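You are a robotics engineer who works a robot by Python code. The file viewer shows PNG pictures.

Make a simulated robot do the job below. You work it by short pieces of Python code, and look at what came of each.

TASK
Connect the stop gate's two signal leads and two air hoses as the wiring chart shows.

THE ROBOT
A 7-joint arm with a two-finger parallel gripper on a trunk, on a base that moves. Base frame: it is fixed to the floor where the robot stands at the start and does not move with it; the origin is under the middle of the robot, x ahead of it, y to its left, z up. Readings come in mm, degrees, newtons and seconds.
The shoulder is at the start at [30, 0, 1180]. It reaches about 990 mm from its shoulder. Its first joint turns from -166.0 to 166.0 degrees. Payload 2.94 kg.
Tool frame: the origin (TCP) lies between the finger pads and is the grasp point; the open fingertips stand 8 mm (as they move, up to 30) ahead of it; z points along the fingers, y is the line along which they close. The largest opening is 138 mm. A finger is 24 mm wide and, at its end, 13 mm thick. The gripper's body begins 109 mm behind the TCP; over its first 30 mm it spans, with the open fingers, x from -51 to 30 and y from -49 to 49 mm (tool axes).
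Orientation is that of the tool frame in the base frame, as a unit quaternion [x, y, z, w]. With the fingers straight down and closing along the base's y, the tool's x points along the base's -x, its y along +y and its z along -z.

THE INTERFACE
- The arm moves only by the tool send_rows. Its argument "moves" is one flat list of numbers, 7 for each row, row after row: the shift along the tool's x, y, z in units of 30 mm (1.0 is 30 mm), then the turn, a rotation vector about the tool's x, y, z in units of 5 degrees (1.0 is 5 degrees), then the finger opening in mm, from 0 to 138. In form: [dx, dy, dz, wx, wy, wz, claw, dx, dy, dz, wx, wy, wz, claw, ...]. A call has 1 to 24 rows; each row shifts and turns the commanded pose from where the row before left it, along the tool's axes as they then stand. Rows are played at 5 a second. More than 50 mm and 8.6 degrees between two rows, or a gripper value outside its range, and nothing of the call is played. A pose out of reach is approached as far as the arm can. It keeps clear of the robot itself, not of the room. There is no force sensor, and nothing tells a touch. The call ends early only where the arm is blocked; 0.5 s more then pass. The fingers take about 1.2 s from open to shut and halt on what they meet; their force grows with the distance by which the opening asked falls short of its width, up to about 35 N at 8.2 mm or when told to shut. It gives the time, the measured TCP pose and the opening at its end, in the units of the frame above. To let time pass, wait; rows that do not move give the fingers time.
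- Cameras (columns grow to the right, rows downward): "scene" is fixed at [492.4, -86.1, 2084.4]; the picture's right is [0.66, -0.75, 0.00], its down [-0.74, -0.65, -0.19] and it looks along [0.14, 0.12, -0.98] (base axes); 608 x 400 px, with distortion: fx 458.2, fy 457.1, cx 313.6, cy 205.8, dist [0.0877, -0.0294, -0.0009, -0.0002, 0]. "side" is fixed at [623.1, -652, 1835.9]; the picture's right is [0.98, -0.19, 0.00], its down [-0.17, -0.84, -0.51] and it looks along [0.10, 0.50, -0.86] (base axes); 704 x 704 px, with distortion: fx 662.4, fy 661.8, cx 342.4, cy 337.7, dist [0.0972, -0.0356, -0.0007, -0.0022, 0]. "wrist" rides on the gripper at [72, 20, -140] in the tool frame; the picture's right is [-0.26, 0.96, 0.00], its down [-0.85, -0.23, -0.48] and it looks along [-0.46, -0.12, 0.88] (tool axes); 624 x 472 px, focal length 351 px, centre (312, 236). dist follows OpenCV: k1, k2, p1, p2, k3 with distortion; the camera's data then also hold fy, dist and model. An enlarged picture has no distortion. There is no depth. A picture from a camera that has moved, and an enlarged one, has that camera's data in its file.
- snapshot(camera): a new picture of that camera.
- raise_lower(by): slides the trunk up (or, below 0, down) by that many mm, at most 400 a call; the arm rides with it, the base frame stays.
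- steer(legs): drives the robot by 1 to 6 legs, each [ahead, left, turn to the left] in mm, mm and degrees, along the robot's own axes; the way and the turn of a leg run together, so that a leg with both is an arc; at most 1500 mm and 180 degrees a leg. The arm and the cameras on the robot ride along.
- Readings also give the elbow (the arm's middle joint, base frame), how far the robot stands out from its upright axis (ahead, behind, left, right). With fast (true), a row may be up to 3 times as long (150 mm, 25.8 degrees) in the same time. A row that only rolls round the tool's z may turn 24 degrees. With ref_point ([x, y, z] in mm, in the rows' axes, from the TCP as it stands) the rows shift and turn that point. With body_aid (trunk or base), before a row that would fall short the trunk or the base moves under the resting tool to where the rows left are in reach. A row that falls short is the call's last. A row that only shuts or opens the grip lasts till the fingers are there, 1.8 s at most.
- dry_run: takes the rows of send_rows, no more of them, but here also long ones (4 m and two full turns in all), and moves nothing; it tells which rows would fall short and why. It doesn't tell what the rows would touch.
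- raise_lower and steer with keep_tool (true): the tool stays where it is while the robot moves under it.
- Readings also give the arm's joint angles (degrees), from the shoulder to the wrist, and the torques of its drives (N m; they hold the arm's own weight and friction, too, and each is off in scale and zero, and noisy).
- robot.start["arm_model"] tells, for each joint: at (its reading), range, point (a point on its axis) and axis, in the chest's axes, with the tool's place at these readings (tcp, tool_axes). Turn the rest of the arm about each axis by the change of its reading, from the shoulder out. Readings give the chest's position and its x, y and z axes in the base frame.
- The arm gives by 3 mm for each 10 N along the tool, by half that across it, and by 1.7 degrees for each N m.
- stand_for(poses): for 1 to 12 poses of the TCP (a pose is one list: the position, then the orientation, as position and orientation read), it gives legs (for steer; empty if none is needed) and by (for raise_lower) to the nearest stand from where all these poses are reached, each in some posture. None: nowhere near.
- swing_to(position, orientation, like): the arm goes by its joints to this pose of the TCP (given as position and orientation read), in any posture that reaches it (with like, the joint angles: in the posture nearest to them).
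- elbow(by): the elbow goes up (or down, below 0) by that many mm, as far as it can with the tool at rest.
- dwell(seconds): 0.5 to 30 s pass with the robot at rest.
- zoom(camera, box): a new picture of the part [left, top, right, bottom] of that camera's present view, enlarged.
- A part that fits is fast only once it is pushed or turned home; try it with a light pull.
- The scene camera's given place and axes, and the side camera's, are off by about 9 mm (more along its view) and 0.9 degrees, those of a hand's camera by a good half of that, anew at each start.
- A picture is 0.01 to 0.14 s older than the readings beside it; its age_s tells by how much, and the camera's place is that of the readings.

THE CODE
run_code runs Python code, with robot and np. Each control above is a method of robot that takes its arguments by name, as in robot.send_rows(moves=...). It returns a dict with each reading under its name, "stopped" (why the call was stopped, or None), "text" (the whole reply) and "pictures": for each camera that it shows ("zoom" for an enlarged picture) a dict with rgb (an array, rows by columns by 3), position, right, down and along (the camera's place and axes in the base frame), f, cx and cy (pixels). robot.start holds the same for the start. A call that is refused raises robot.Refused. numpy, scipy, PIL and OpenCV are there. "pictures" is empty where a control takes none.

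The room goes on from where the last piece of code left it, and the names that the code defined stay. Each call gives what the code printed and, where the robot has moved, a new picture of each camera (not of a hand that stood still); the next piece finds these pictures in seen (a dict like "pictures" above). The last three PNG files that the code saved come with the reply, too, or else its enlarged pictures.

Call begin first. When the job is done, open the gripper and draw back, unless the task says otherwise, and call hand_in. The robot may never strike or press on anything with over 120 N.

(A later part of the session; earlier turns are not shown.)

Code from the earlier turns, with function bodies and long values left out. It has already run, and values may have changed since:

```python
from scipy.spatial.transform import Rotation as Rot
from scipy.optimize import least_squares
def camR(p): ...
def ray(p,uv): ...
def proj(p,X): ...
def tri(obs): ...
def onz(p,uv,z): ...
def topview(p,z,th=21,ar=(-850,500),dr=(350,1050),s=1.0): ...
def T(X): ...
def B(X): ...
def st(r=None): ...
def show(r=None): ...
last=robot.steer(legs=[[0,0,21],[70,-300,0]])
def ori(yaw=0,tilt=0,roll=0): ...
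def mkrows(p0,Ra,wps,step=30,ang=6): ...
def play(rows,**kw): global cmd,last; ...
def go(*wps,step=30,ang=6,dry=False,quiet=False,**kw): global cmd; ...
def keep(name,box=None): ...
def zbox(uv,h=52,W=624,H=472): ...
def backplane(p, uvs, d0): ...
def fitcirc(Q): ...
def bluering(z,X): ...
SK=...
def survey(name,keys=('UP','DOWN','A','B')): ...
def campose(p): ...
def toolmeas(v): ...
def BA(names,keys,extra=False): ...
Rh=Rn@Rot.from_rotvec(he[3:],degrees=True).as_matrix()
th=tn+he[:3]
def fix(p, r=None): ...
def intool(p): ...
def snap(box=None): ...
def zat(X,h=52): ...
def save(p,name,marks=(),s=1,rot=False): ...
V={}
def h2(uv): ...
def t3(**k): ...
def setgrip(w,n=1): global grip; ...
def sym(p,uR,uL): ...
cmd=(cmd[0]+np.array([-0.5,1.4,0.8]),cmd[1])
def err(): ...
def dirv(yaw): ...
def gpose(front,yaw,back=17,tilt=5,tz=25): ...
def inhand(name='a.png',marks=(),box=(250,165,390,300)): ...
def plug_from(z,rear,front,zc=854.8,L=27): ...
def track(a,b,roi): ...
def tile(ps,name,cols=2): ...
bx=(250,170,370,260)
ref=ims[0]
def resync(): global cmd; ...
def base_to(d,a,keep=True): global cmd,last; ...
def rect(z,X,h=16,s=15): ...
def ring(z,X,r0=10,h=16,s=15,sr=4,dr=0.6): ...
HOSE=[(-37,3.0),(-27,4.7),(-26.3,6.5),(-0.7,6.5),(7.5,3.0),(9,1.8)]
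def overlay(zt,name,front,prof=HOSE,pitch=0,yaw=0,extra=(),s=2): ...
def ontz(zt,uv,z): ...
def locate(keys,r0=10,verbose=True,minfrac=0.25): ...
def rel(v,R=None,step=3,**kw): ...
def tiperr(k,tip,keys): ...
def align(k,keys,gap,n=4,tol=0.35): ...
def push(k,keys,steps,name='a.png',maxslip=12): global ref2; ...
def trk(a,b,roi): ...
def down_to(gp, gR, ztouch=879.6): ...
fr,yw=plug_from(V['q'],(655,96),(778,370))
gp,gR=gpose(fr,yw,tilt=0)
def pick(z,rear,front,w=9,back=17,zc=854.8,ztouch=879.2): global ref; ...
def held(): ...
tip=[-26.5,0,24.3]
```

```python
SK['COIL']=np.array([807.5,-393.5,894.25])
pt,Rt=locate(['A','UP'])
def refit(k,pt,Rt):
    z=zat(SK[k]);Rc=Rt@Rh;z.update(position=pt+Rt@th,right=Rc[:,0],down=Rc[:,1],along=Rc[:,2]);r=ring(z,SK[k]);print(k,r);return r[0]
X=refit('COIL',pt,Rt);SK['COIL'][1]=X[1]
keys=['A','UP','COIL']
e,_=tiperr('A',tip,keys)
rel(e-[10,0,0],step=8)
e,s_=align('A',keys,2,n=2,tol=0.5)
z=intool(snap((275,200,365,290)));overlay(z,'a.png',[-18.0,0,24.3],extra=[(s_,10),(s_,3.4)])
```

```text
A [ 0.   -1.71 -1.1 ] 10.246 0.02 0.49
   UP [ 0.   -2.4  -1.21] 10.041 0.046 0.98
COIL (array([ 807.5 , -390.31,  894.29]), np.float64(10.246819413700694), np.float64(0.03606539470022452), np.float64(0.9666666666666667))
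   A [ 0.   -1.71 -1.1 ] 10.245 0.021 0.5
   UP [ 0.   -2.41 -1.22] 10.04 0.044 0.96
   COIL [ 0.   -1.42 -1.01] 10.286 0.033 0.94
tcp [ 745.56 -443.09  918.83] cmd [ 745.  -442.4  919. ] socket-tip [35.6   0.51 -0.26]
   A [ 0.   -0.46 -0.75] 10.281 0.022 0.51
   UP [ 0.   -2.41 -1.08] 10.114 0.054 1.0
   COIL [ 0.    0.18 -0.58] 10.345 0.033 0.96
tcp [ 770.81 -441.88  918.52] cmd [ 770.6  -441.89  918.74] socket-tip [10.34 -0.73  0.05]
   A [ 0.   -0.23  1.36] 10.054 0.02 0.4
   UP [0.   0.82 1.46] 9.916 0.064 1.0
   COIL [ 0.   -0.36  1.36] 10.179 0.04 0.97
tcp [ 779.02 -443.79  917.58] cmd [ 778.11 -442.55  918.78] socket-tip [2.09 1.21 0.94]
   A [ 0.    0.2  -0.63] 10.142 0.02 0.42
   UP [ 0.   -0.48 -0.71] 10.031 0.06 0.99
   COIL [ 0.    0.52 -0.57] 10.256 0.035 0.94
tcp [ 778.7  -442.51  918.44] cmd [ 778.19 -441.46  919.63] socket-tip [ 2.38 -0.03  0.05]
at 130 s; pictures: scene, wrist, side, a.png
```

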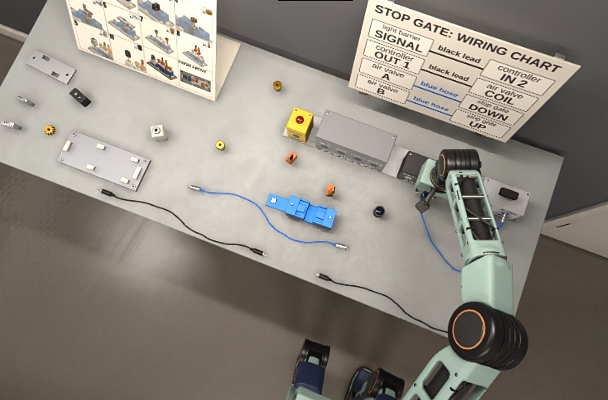

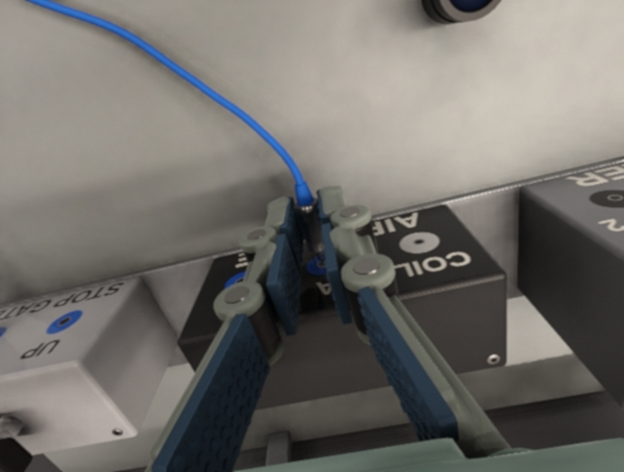

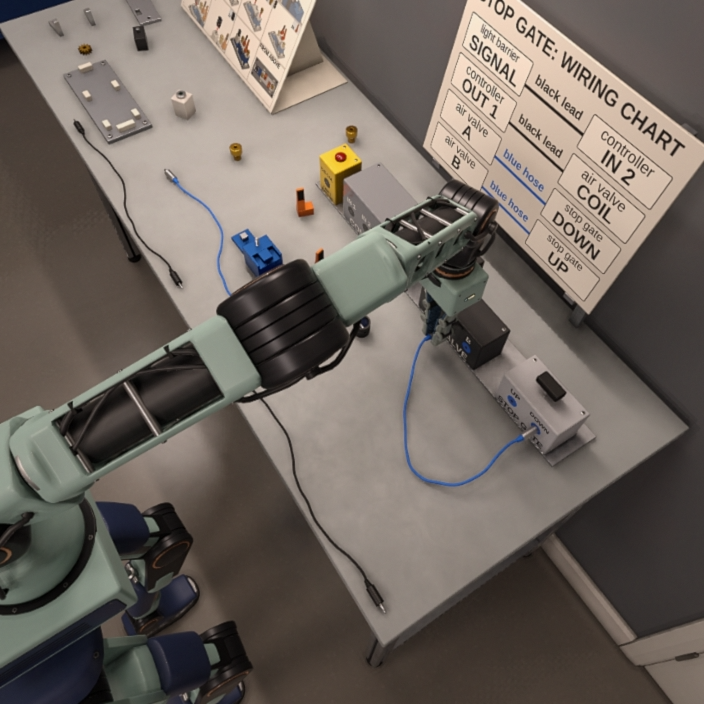

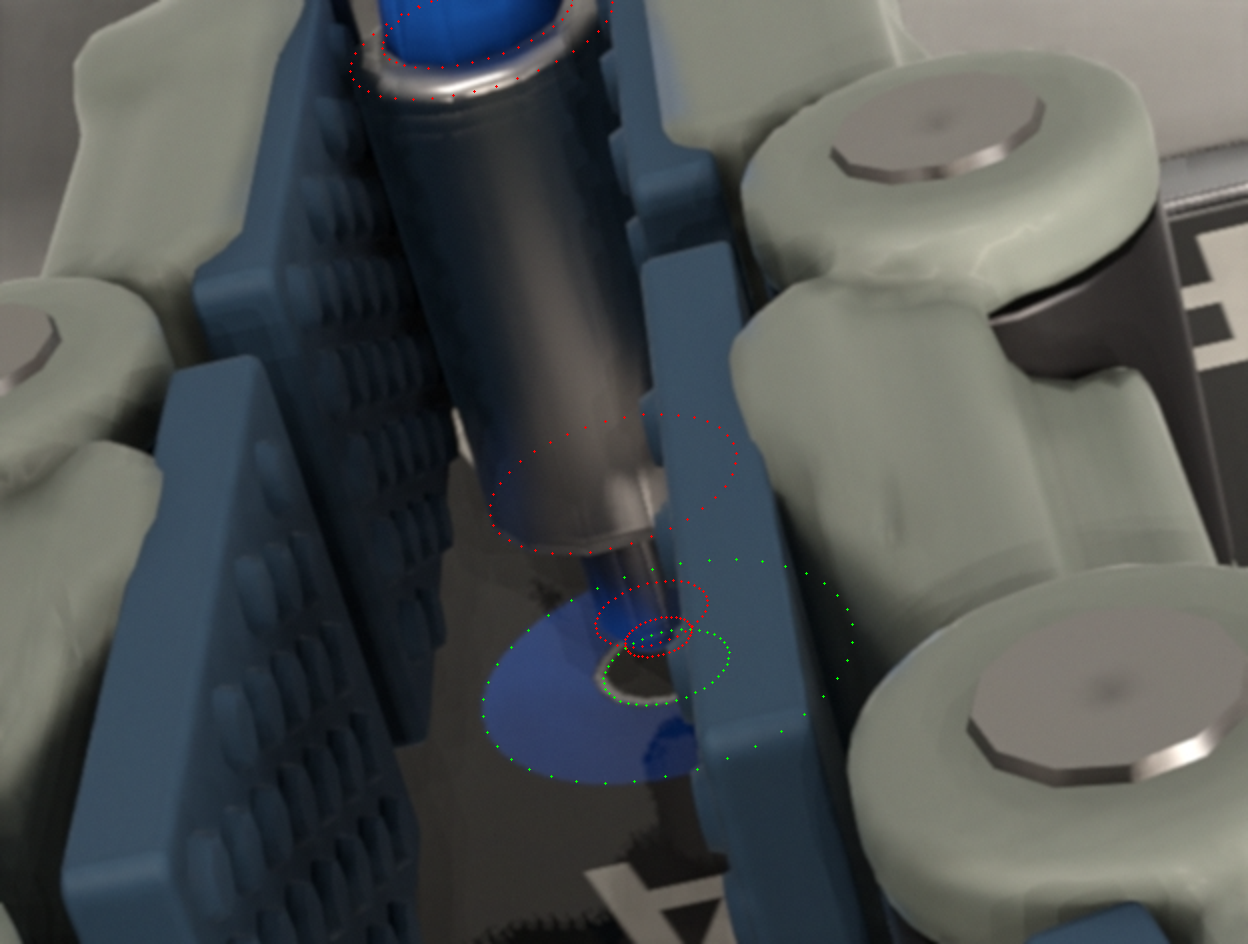

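```python
import inspect
def locate(keys,r0=10,verbose=True,minfrac=0.25):
    p=snap();pt,Rt=p['tool'];obs=[]
    for k in keys:
        uv=proj(p,SK[k])[0]
        if not(20<uv[0]<604 and 20<uv[1]<435): continue
        z=snap(zbox(uv,52));X,r,e,fr_=ring(z,SK[k],r0,sr=3.5,dr=0.3)
        if verbose: print('  ',k,X-SK[k],round(r,3),round(e,3),round(fr_,2))
        if e<0.09 and fr_>minfrac and abs(r-r0)<0.45: obs.append((k,X,r,fr_))
    o=p['position']
    def f(x):
        dR=Rot.from_rotvec(x[3:],degrees=True).as_matrix();oo=pt+x[:3]+dR@(o-pt);r=[x[:3]/0.7,x[3:]/0.1]
        for k,X,rr,fr_ in obs:
            v=dR@(X-o);s=(SK[k][0]-oo[0])/v[0];Y=oo+v*s
            r.append((Y-SK[k])[1:]/(0.08 if fr_>0.7 else 0.15))
        return np.concatenate(r)
    x=least_squares(f,np.zeros(6)).x
    return pt+x[:3],Rot.from_rotvec(x[3:],degrees=True).as_matrix()@Rt
push('A',keys,[2.5,2,2,2])
```

```text
cmd [ 780.69 -441.46  919.63] tcp [ 781.76 -442.27  918.38] socket-tip [-0.67 -0.28  0.11] slip px [0 0] w 12.8 tq [-0.4, -14.76, 4.14, -5.46, -0.03, 0.02, 0.06]
cmd [ 782.69 -441.46  919.63] tcp [ 782.83 -442.71  918.24] socket-tip [-1.63  0.08  0.38] slip px [1 2] w 12.8 tq [0.15, -14.94, 4.43, -6.41, -0.29, -0.26, -0.01]
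cmd [ 784.69 -441.46  919.63] tcp [ 784.33 -442.65  918.2 ] socket-tip [-3.12  0.07  0.43] slip px [1 2] w 12.8 tq [0.07, -15.51, 4.11, -7.42, -0.72, -0.93, -0.03]
cmd [ 786.69 -441.46  919.63] tcp [ 785.31 -442.61  918.26] socket-tip [-4.03  0.04  0.44] slip px [1 2] w 12.8 tq [0.08, -15.68, 4.23, -7.63, -0.84, -1.31, 0.0]
at 132 s; pictures: scene, wrist, side, a.png
```

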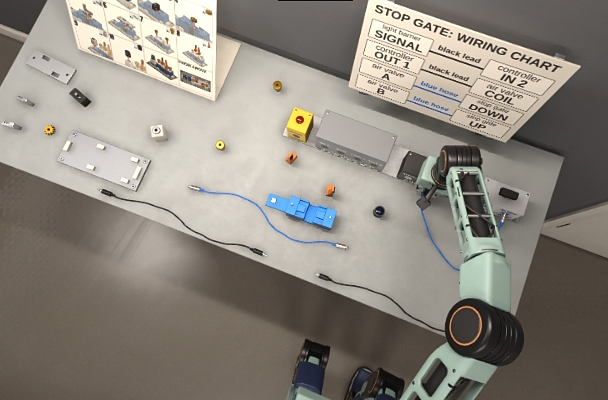

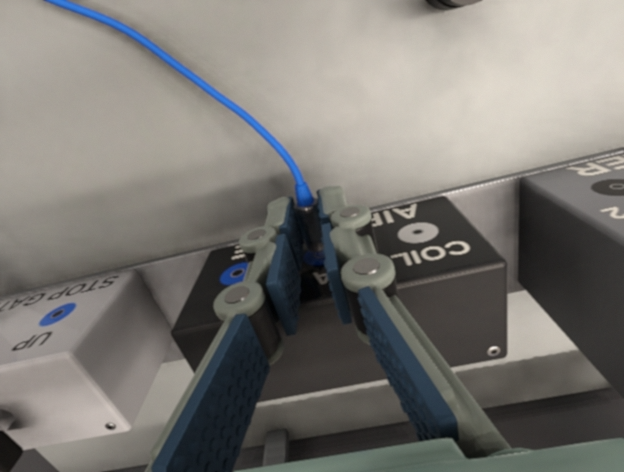

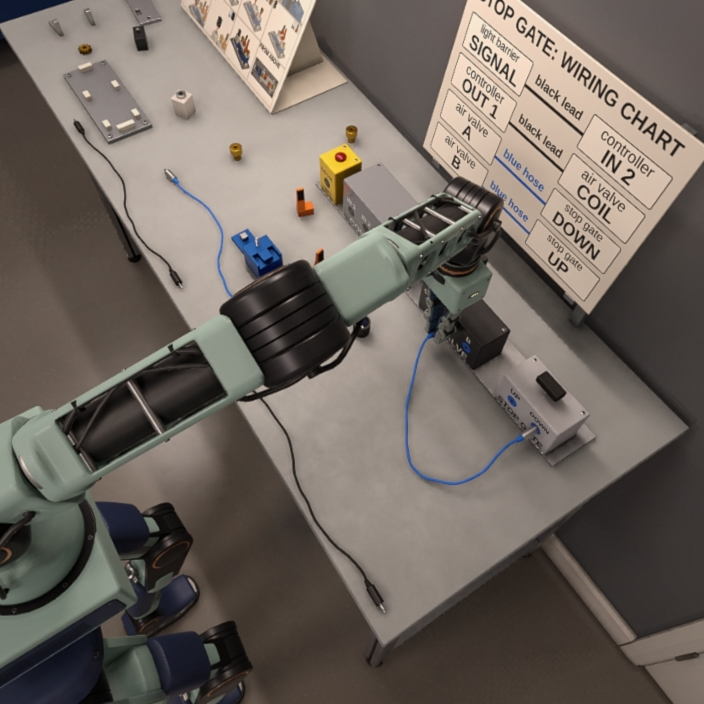

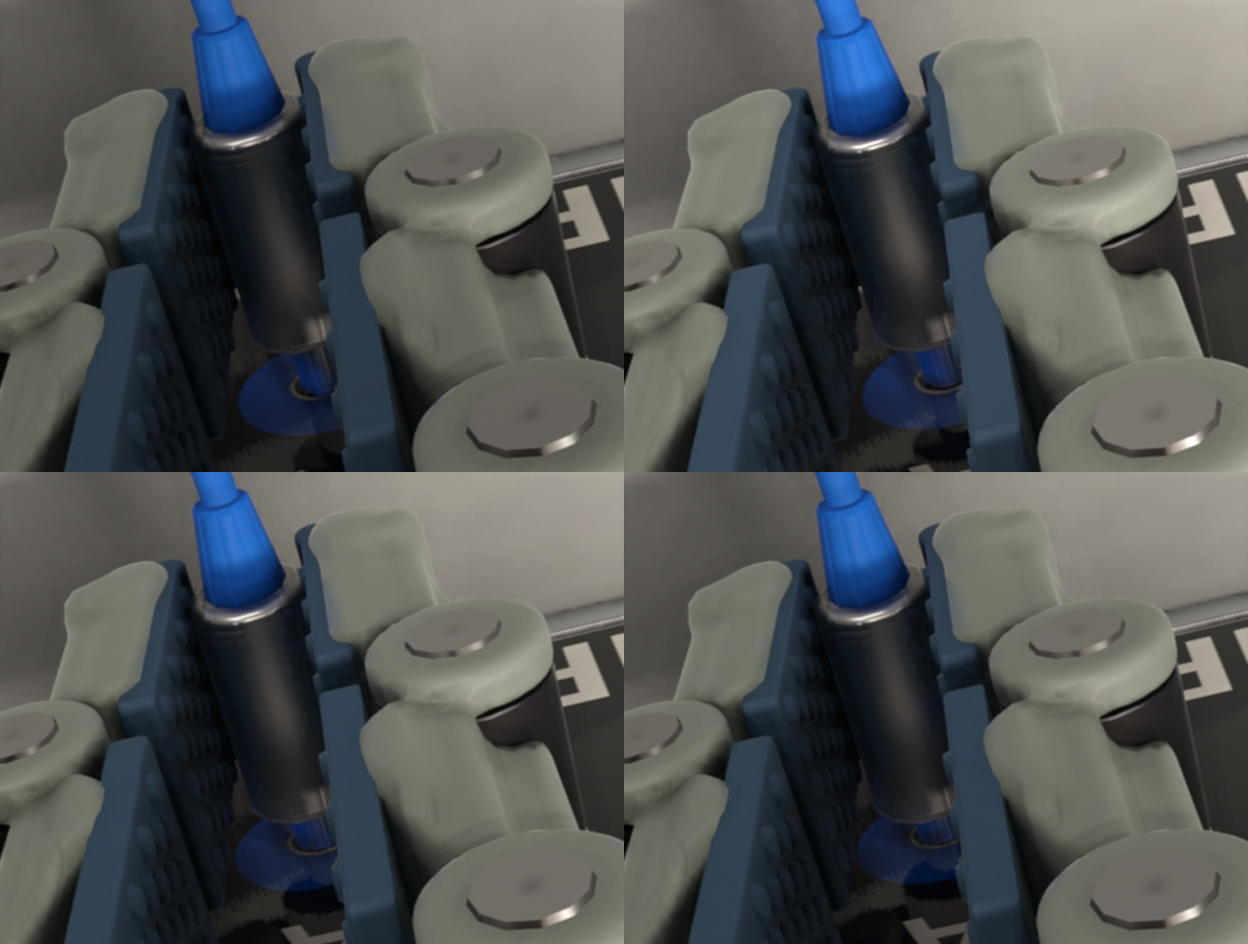

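```python
print(setgrip(6,2));push('A',keys,[2,2,2,2,2])
```

```text
12.8
cmd [ 788.69 -441.46  919.63] tcp [ 785.63 -442.65  918.17] socket-tip [-4.36  0.04  0.53] slip px [0 0] w 12.8 tq [-0.17, -15.72, 4.5, -8.04, -0.94, -1.58, -0.02]
cmd [ 790.69 -441.46  919.63] tcp [ 786.97 -442.59  918.18] socket-tip [-5.61  0.03  0.61] slip px [0 0] w 12.8 tq [0.67, -16.2, 3.94, -9.21, -1.74, -2.37, 0.05]
cmd [ 792.69 -441.46  919.63] tcp [ 789.26 -442.56  918.33] socket-tip [-7.86  0.07  0.51] slip px [0 0] w 12.8 tq [-0.26, -16.1, 4.5, -8.64, -1.16, -2.32, 0.0]
cmd [ 794.69 -441.46  919.63] tcp [ 789.69 -442.62  918.32] socket-tip [-8.33  0.09  0.48] slip px [0 0] w 12.8 tq [0.86, -15.92, 4.64, -8.63, -1.18, -2.13, -0.02]
cmd [ 796.69 -441.46  919.63] tcp [ 791.14 -442.64  918.26] socket-tip [-9.71  0.07  0.61] slip px [0 0] w 12.8 tq [0.11, -17.21, 4.4, -9.92, -1.58, -2.69, 0.05]
at 137 s; pictures: scene, wrist, side, a.png
```

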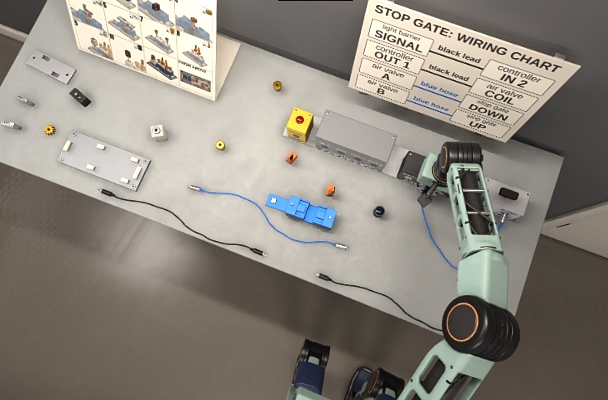

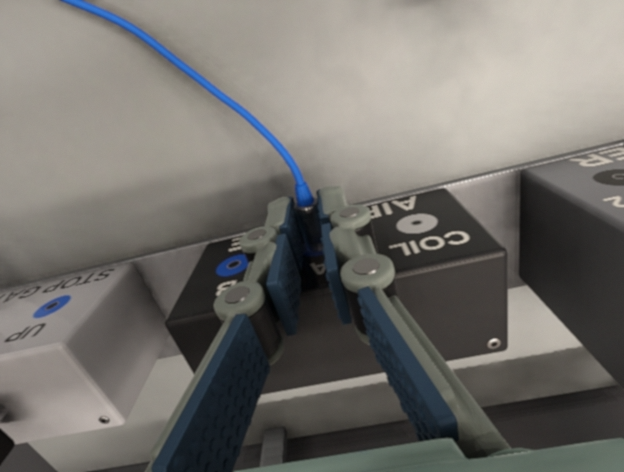

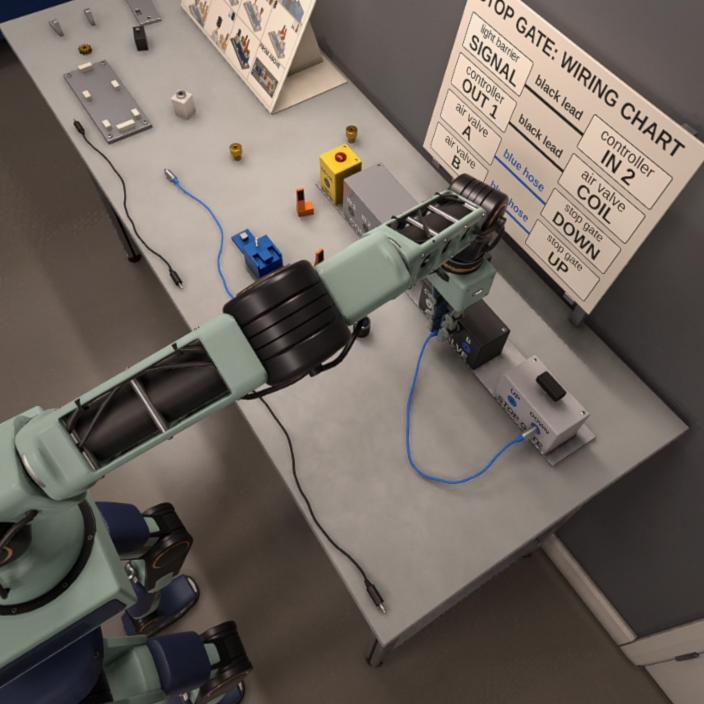

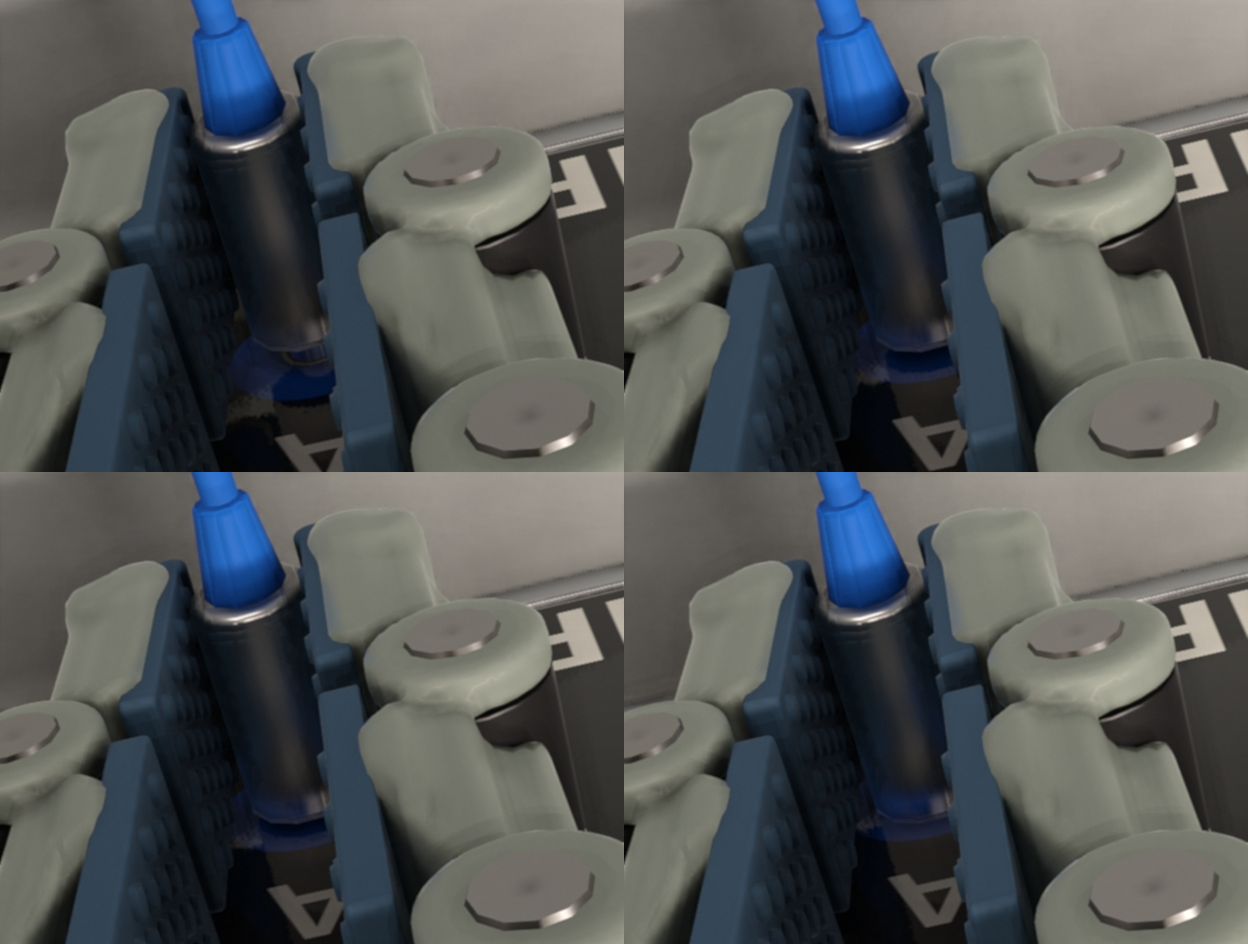

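```python
push('A',keys,[2,2,-9,-2])
```

```text
cmd [ 798.69 -441.46  919.63] tcp [ 791.36 -442.56  918.29] socket-tip [-9.78  0.04  0.74] slip px [0 0] w 12.8 tq [0.25, -17.89, 4.4, -11.37, -2.08, -3.95, -0.03]
cmd [ 800.69 -441.46  919.63] tcp [ 793.49 -442.61  917.61] socket-tip [-11.83   0.06   1.5 ] slip px [ -5 -19] w 12.8 tq [1.51, -18.39, 4.23, -11.59, -2.65, -4.19, 0.05]
at 138 s; pictures: scene, wrist, side, a.png
```

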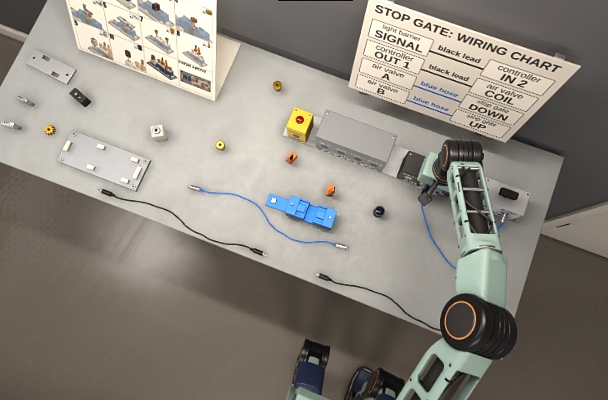

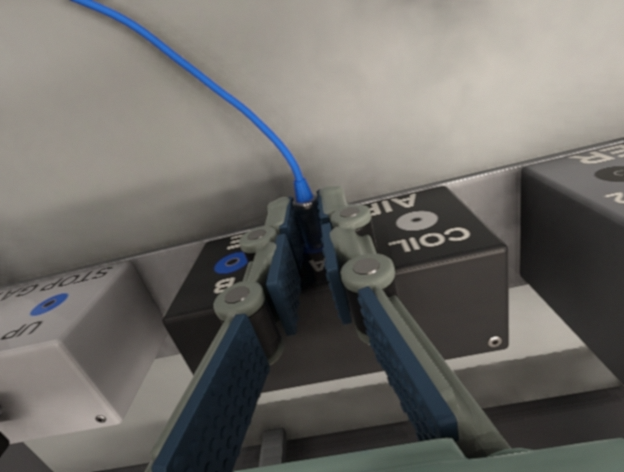

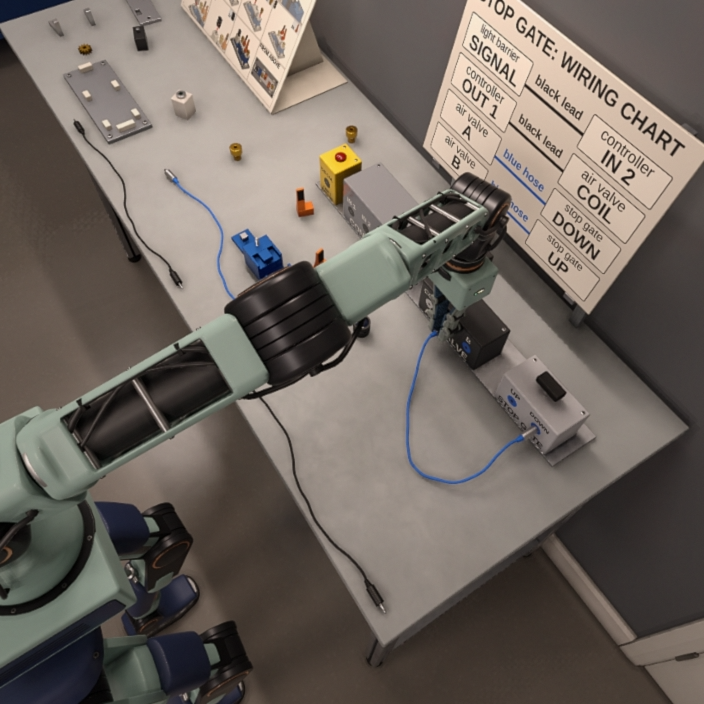

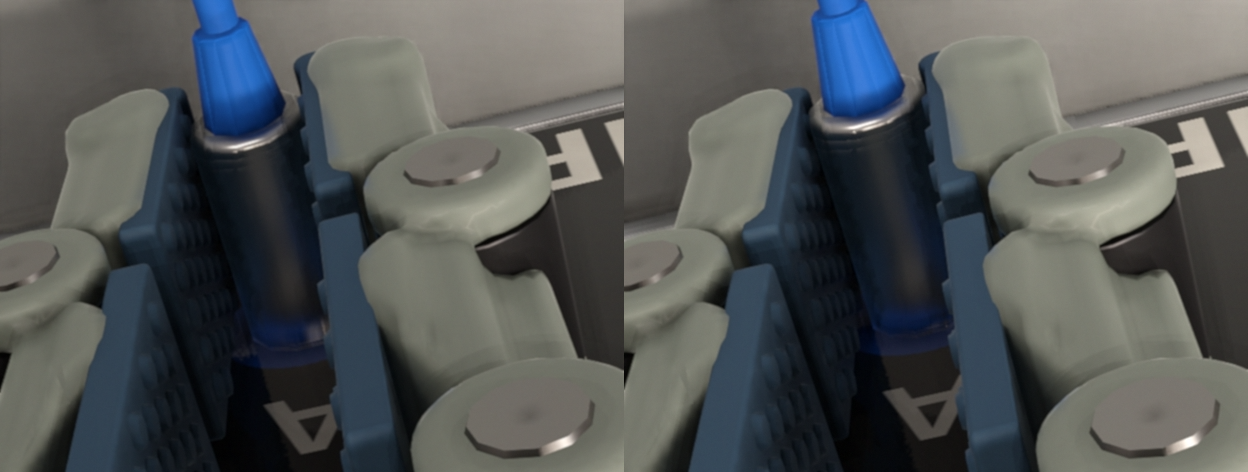

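```python
push('A',keys,[-7.5,-2.5,2.5],maxslip=30)
setgrip(26,2)
rel([-6,0,0]);rel([-10,0,60],step=12);setgrip(50)
def seated(k,prof,name,h=52):
    # overlay of a fully seated plug on the socket ring as seen
    z=zat(SK[k]-[15,0,0],h);X,r,e,f_=ring(z,SK[k],sr=3.5,dr=0.3);print(k,X-SK[k],r,e,f_)
    overlay(z,name,X,prof=prof,yaw=180,extra=[(X,10)])
go(([775,-447,985],ori(0,0)))
seated('A',HOSE,'b.png')
go(([775,-663,985],ori(0,0)))
seated('DOWN',HOSE,'c.png')
```

```text
cmd [ 793.19 -441.46  919.63] tcp [ 793.27 -442.52  917.26] socket-tip [-11.99   0.04   1.44] slip px [ 0 -1] w 12.8 tq [1.05, -16.48, 4.27, -7.14, -0.79, -0.79, 0.04]
cmd [ 790.69 -441.46  919.63] tcp [ 793.03 -442.63  917.28] socket-tip [-11.92   0.08   1.24] slip px [ 0 -1] w 12.8 tq [1.63, -16.47, 4.08, -5.41, -0.02, 1.03, 0.09]
cmd [ 793.19 -441.46  919.63] tcp [ 793.05 -442.67  917.37] socket-tip [-11.89   0.1    1.21] slip px [ 0 -1] w 12.8 tq [-0.02, -16.53, 4.09, -6.54, -0.1, 0.13, -0.04]
t 144.7 tcp [ 774.38 -449.14  984.6 ] x [-1.   -0.01  0.  ] z [ 0.  0. -1.] w 49.6 J [17.1, 55.4, 37.7, 67.2, -33.0, 67.6, 20.2] base [ 122.8  -475.92] 20.8 trunk [-400.0, 54.0] stop None
A [ 0.   -1.27 -2.23] 10.282850768886261 0.02660884194399028 0.7166666666666667
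t 146.7 tcp [ 773.93 -665.45  984.4 ] x [-1.   -0.01 -0.  ] z [ 0.  0. -1.] w 49.6 J [33.0, 59.6, 36.0, 56.9, -32.0, 72.0, -2.2] base [ 122.8  -475.92] 20.8 trunk [-400.0, 54.0] stop None
DOWN [ 0.    0.61 -0.34] 10.091416127470664 0.052771006964961294 0.65
at 147 s; pictures: scene, wrist, side, a.png, b.png, c.png
```

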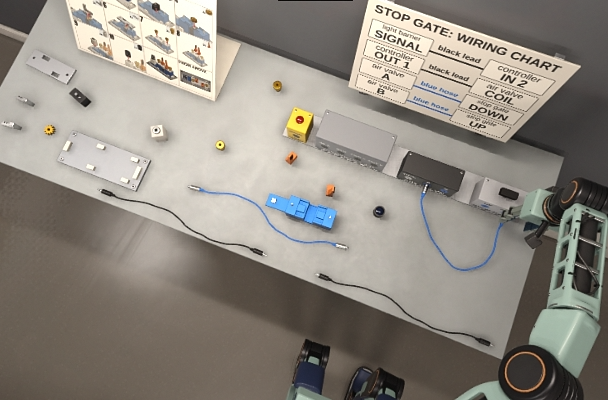

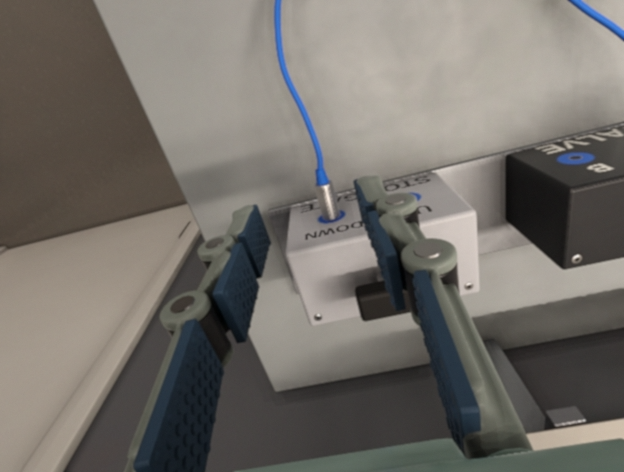

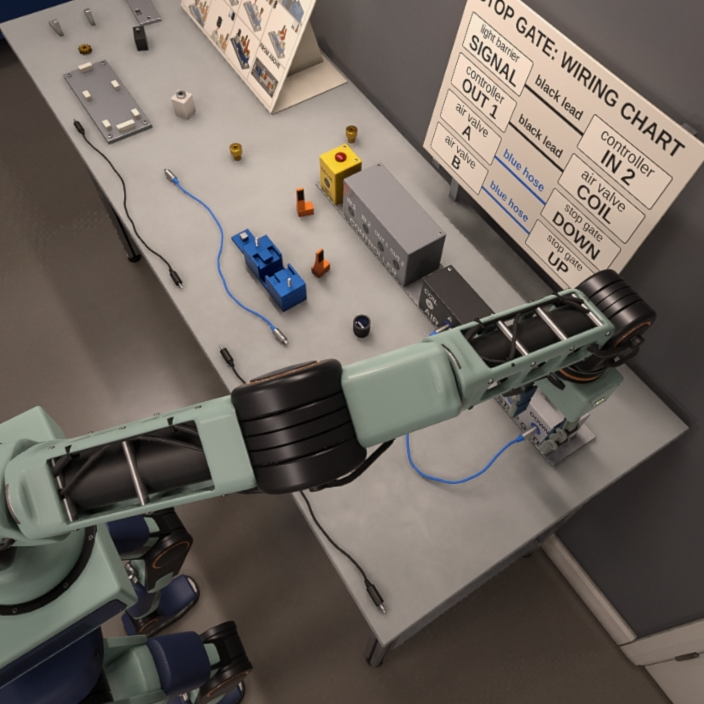

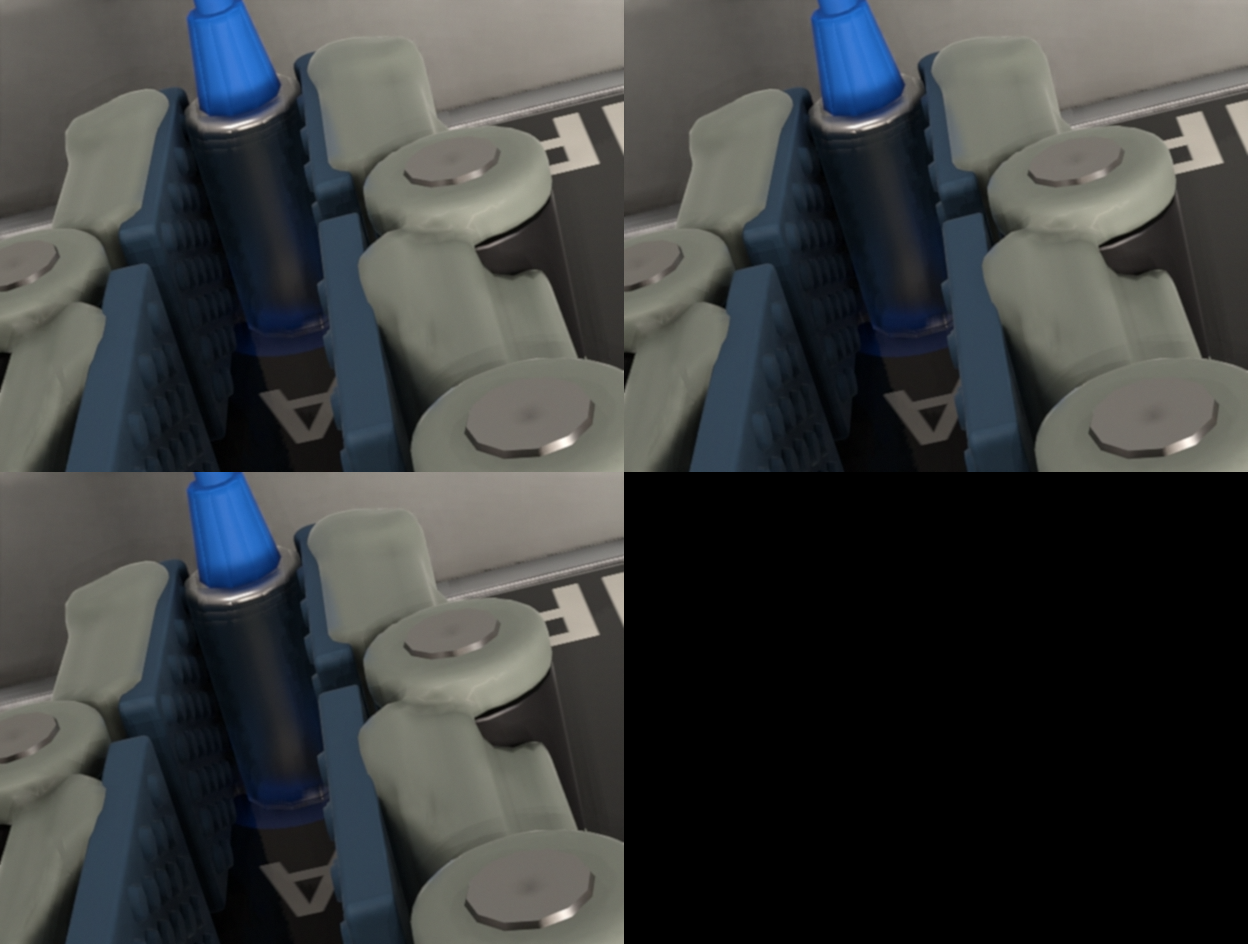

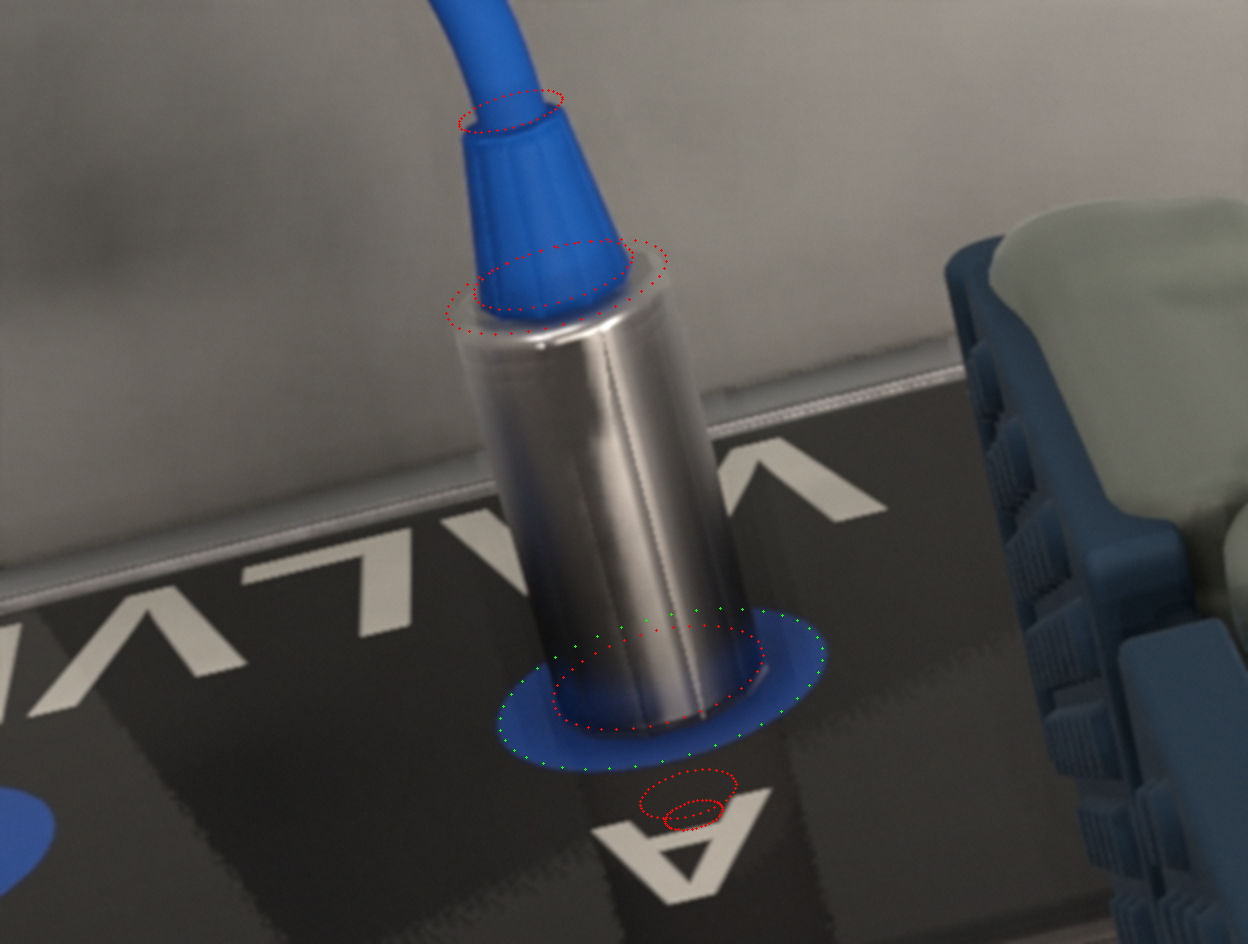

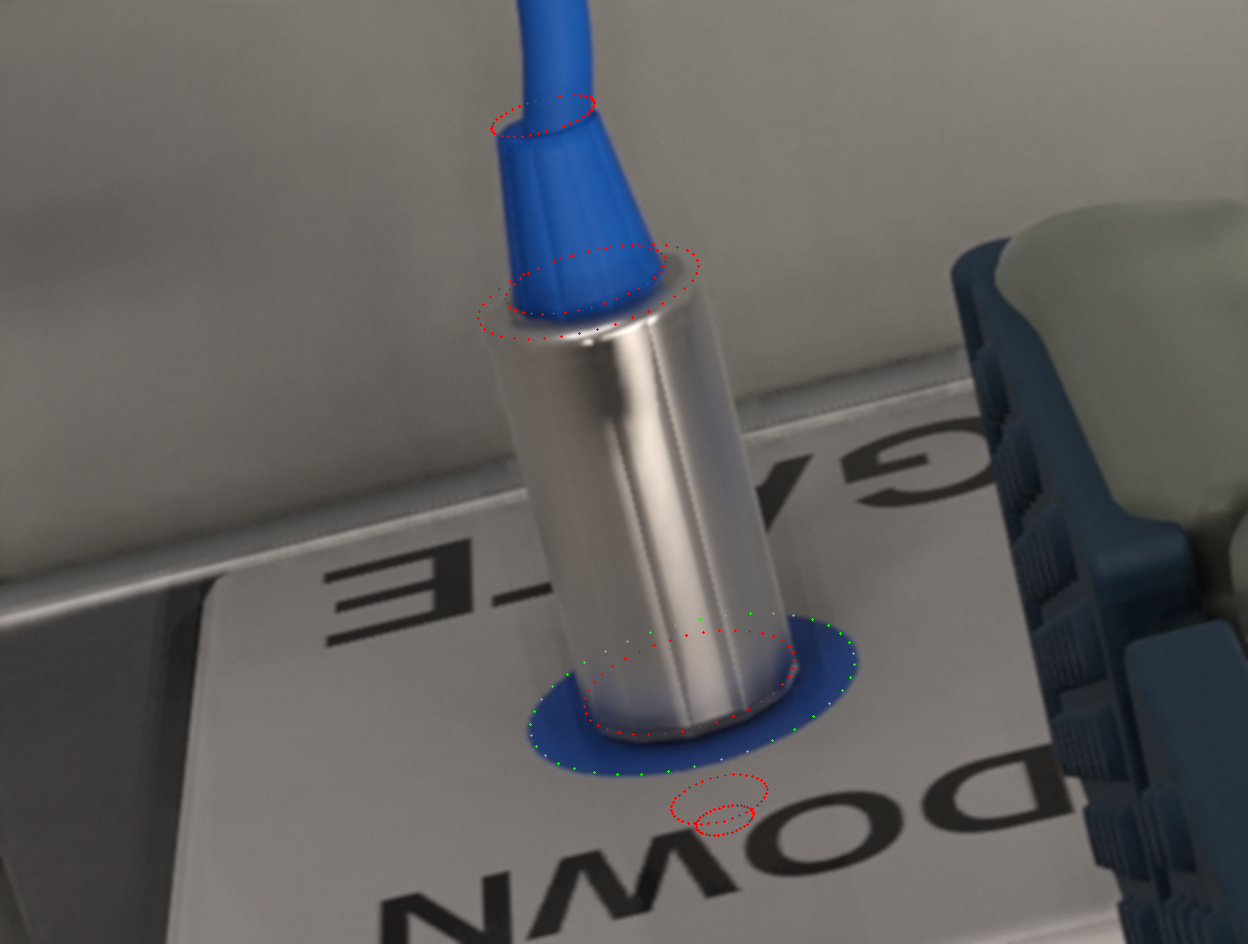

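```python
setgrip(32)
go(([700,-560,1000],ori(-20,0)),([575,-288,960],ori(-80,0)),([573,-286,905],ori(-80,0)))
V['q']=snap((240,140,390,280));save(V['q'],'a.png',s=2)
```

```text
t 151.3 tcp [ 570.94 -286.54  905.1 ] x [-0.18  0.98  0.  ] z [ 0.  0. -1.] w 31.4 J [-8.5, 37.7, 19.7, 110.4, -20.8, 35.4, 121.2] base [ 122.8  -475.92] 20.8 trunk [-400.0, 54.0] stop None
at 151 s; pictures: scene, wrist, side, a.png
```

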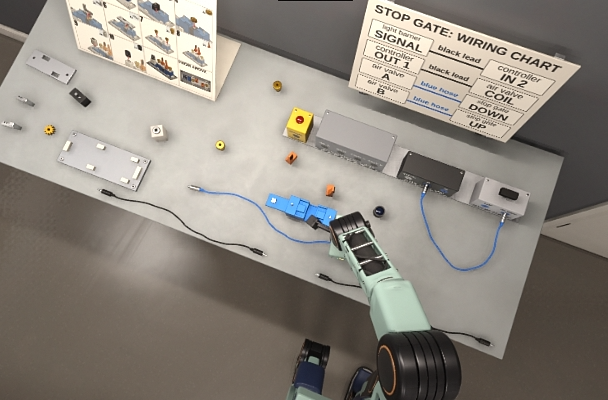

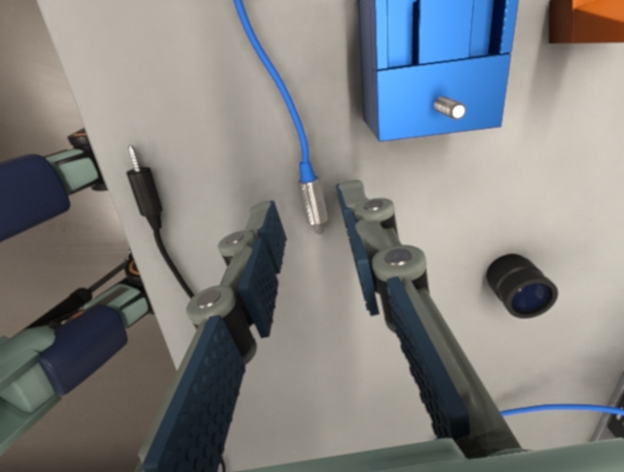

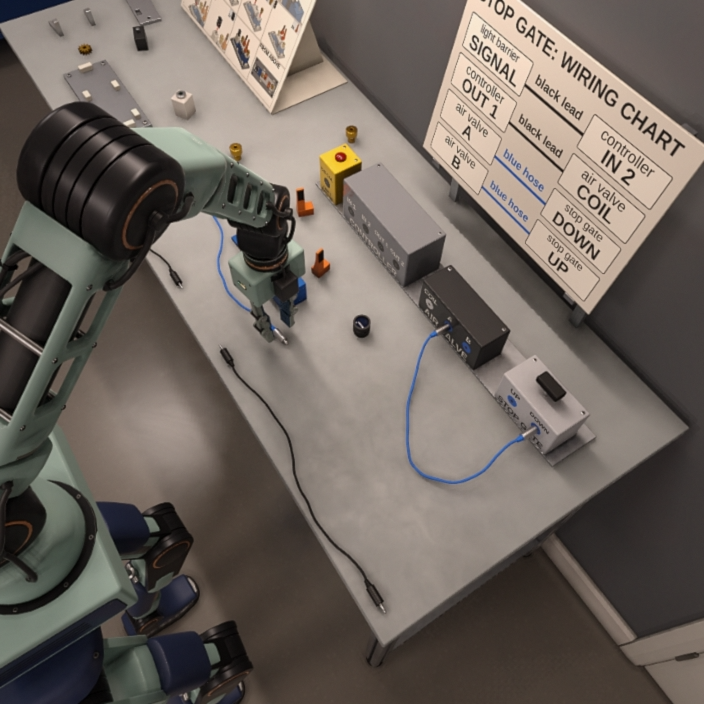

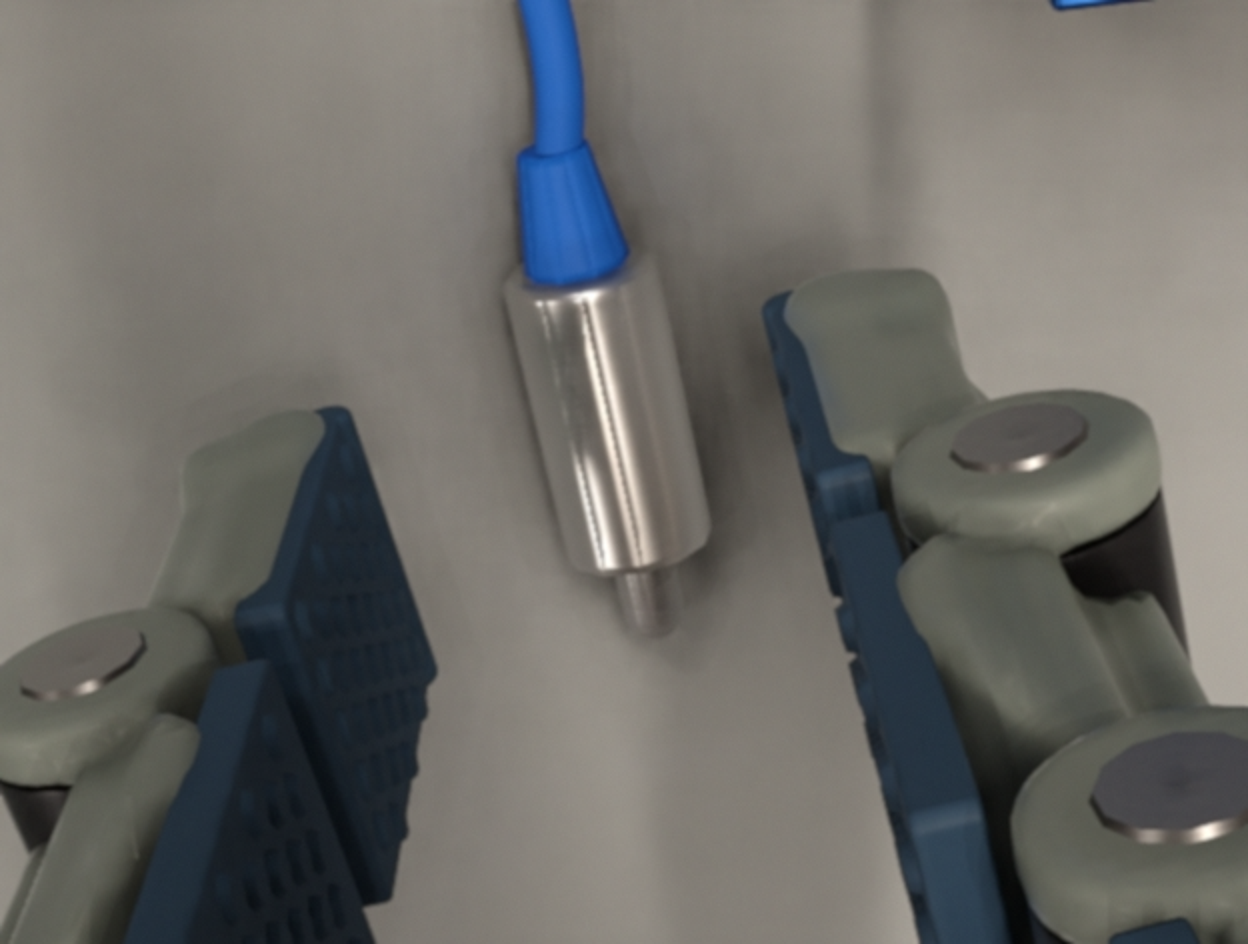

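```python
pick(V['q'],(578,267),(637,540))
V['h']=intool(snap((262,170,362,275)));overlay(V['h'],'b.png',[-17.5,0,24.3])
```

```text
rear [ 570.87 -274.88  854.8 ] front [ 573.94 -300.56  854.8 ] len 25.9 yaw -83.2
meas-cmd [-1.39 -1.72  0.31] [-0.01  0.02  0.35]
meas-cmd [-1.32 -0.99  0.95] [-0.06 -0.03  0.31]
z [ 572.37 -284.38  879.84] [-0.77, -10.5, 1.72, -3.82, -0.06, -0.26, 0.01]
12.9
tool [ 572.79 -284.14  879.41]
w 12.9 slip [0 0]
at 156 s; pictures: scene, wrist, side, a.png, b.png
```

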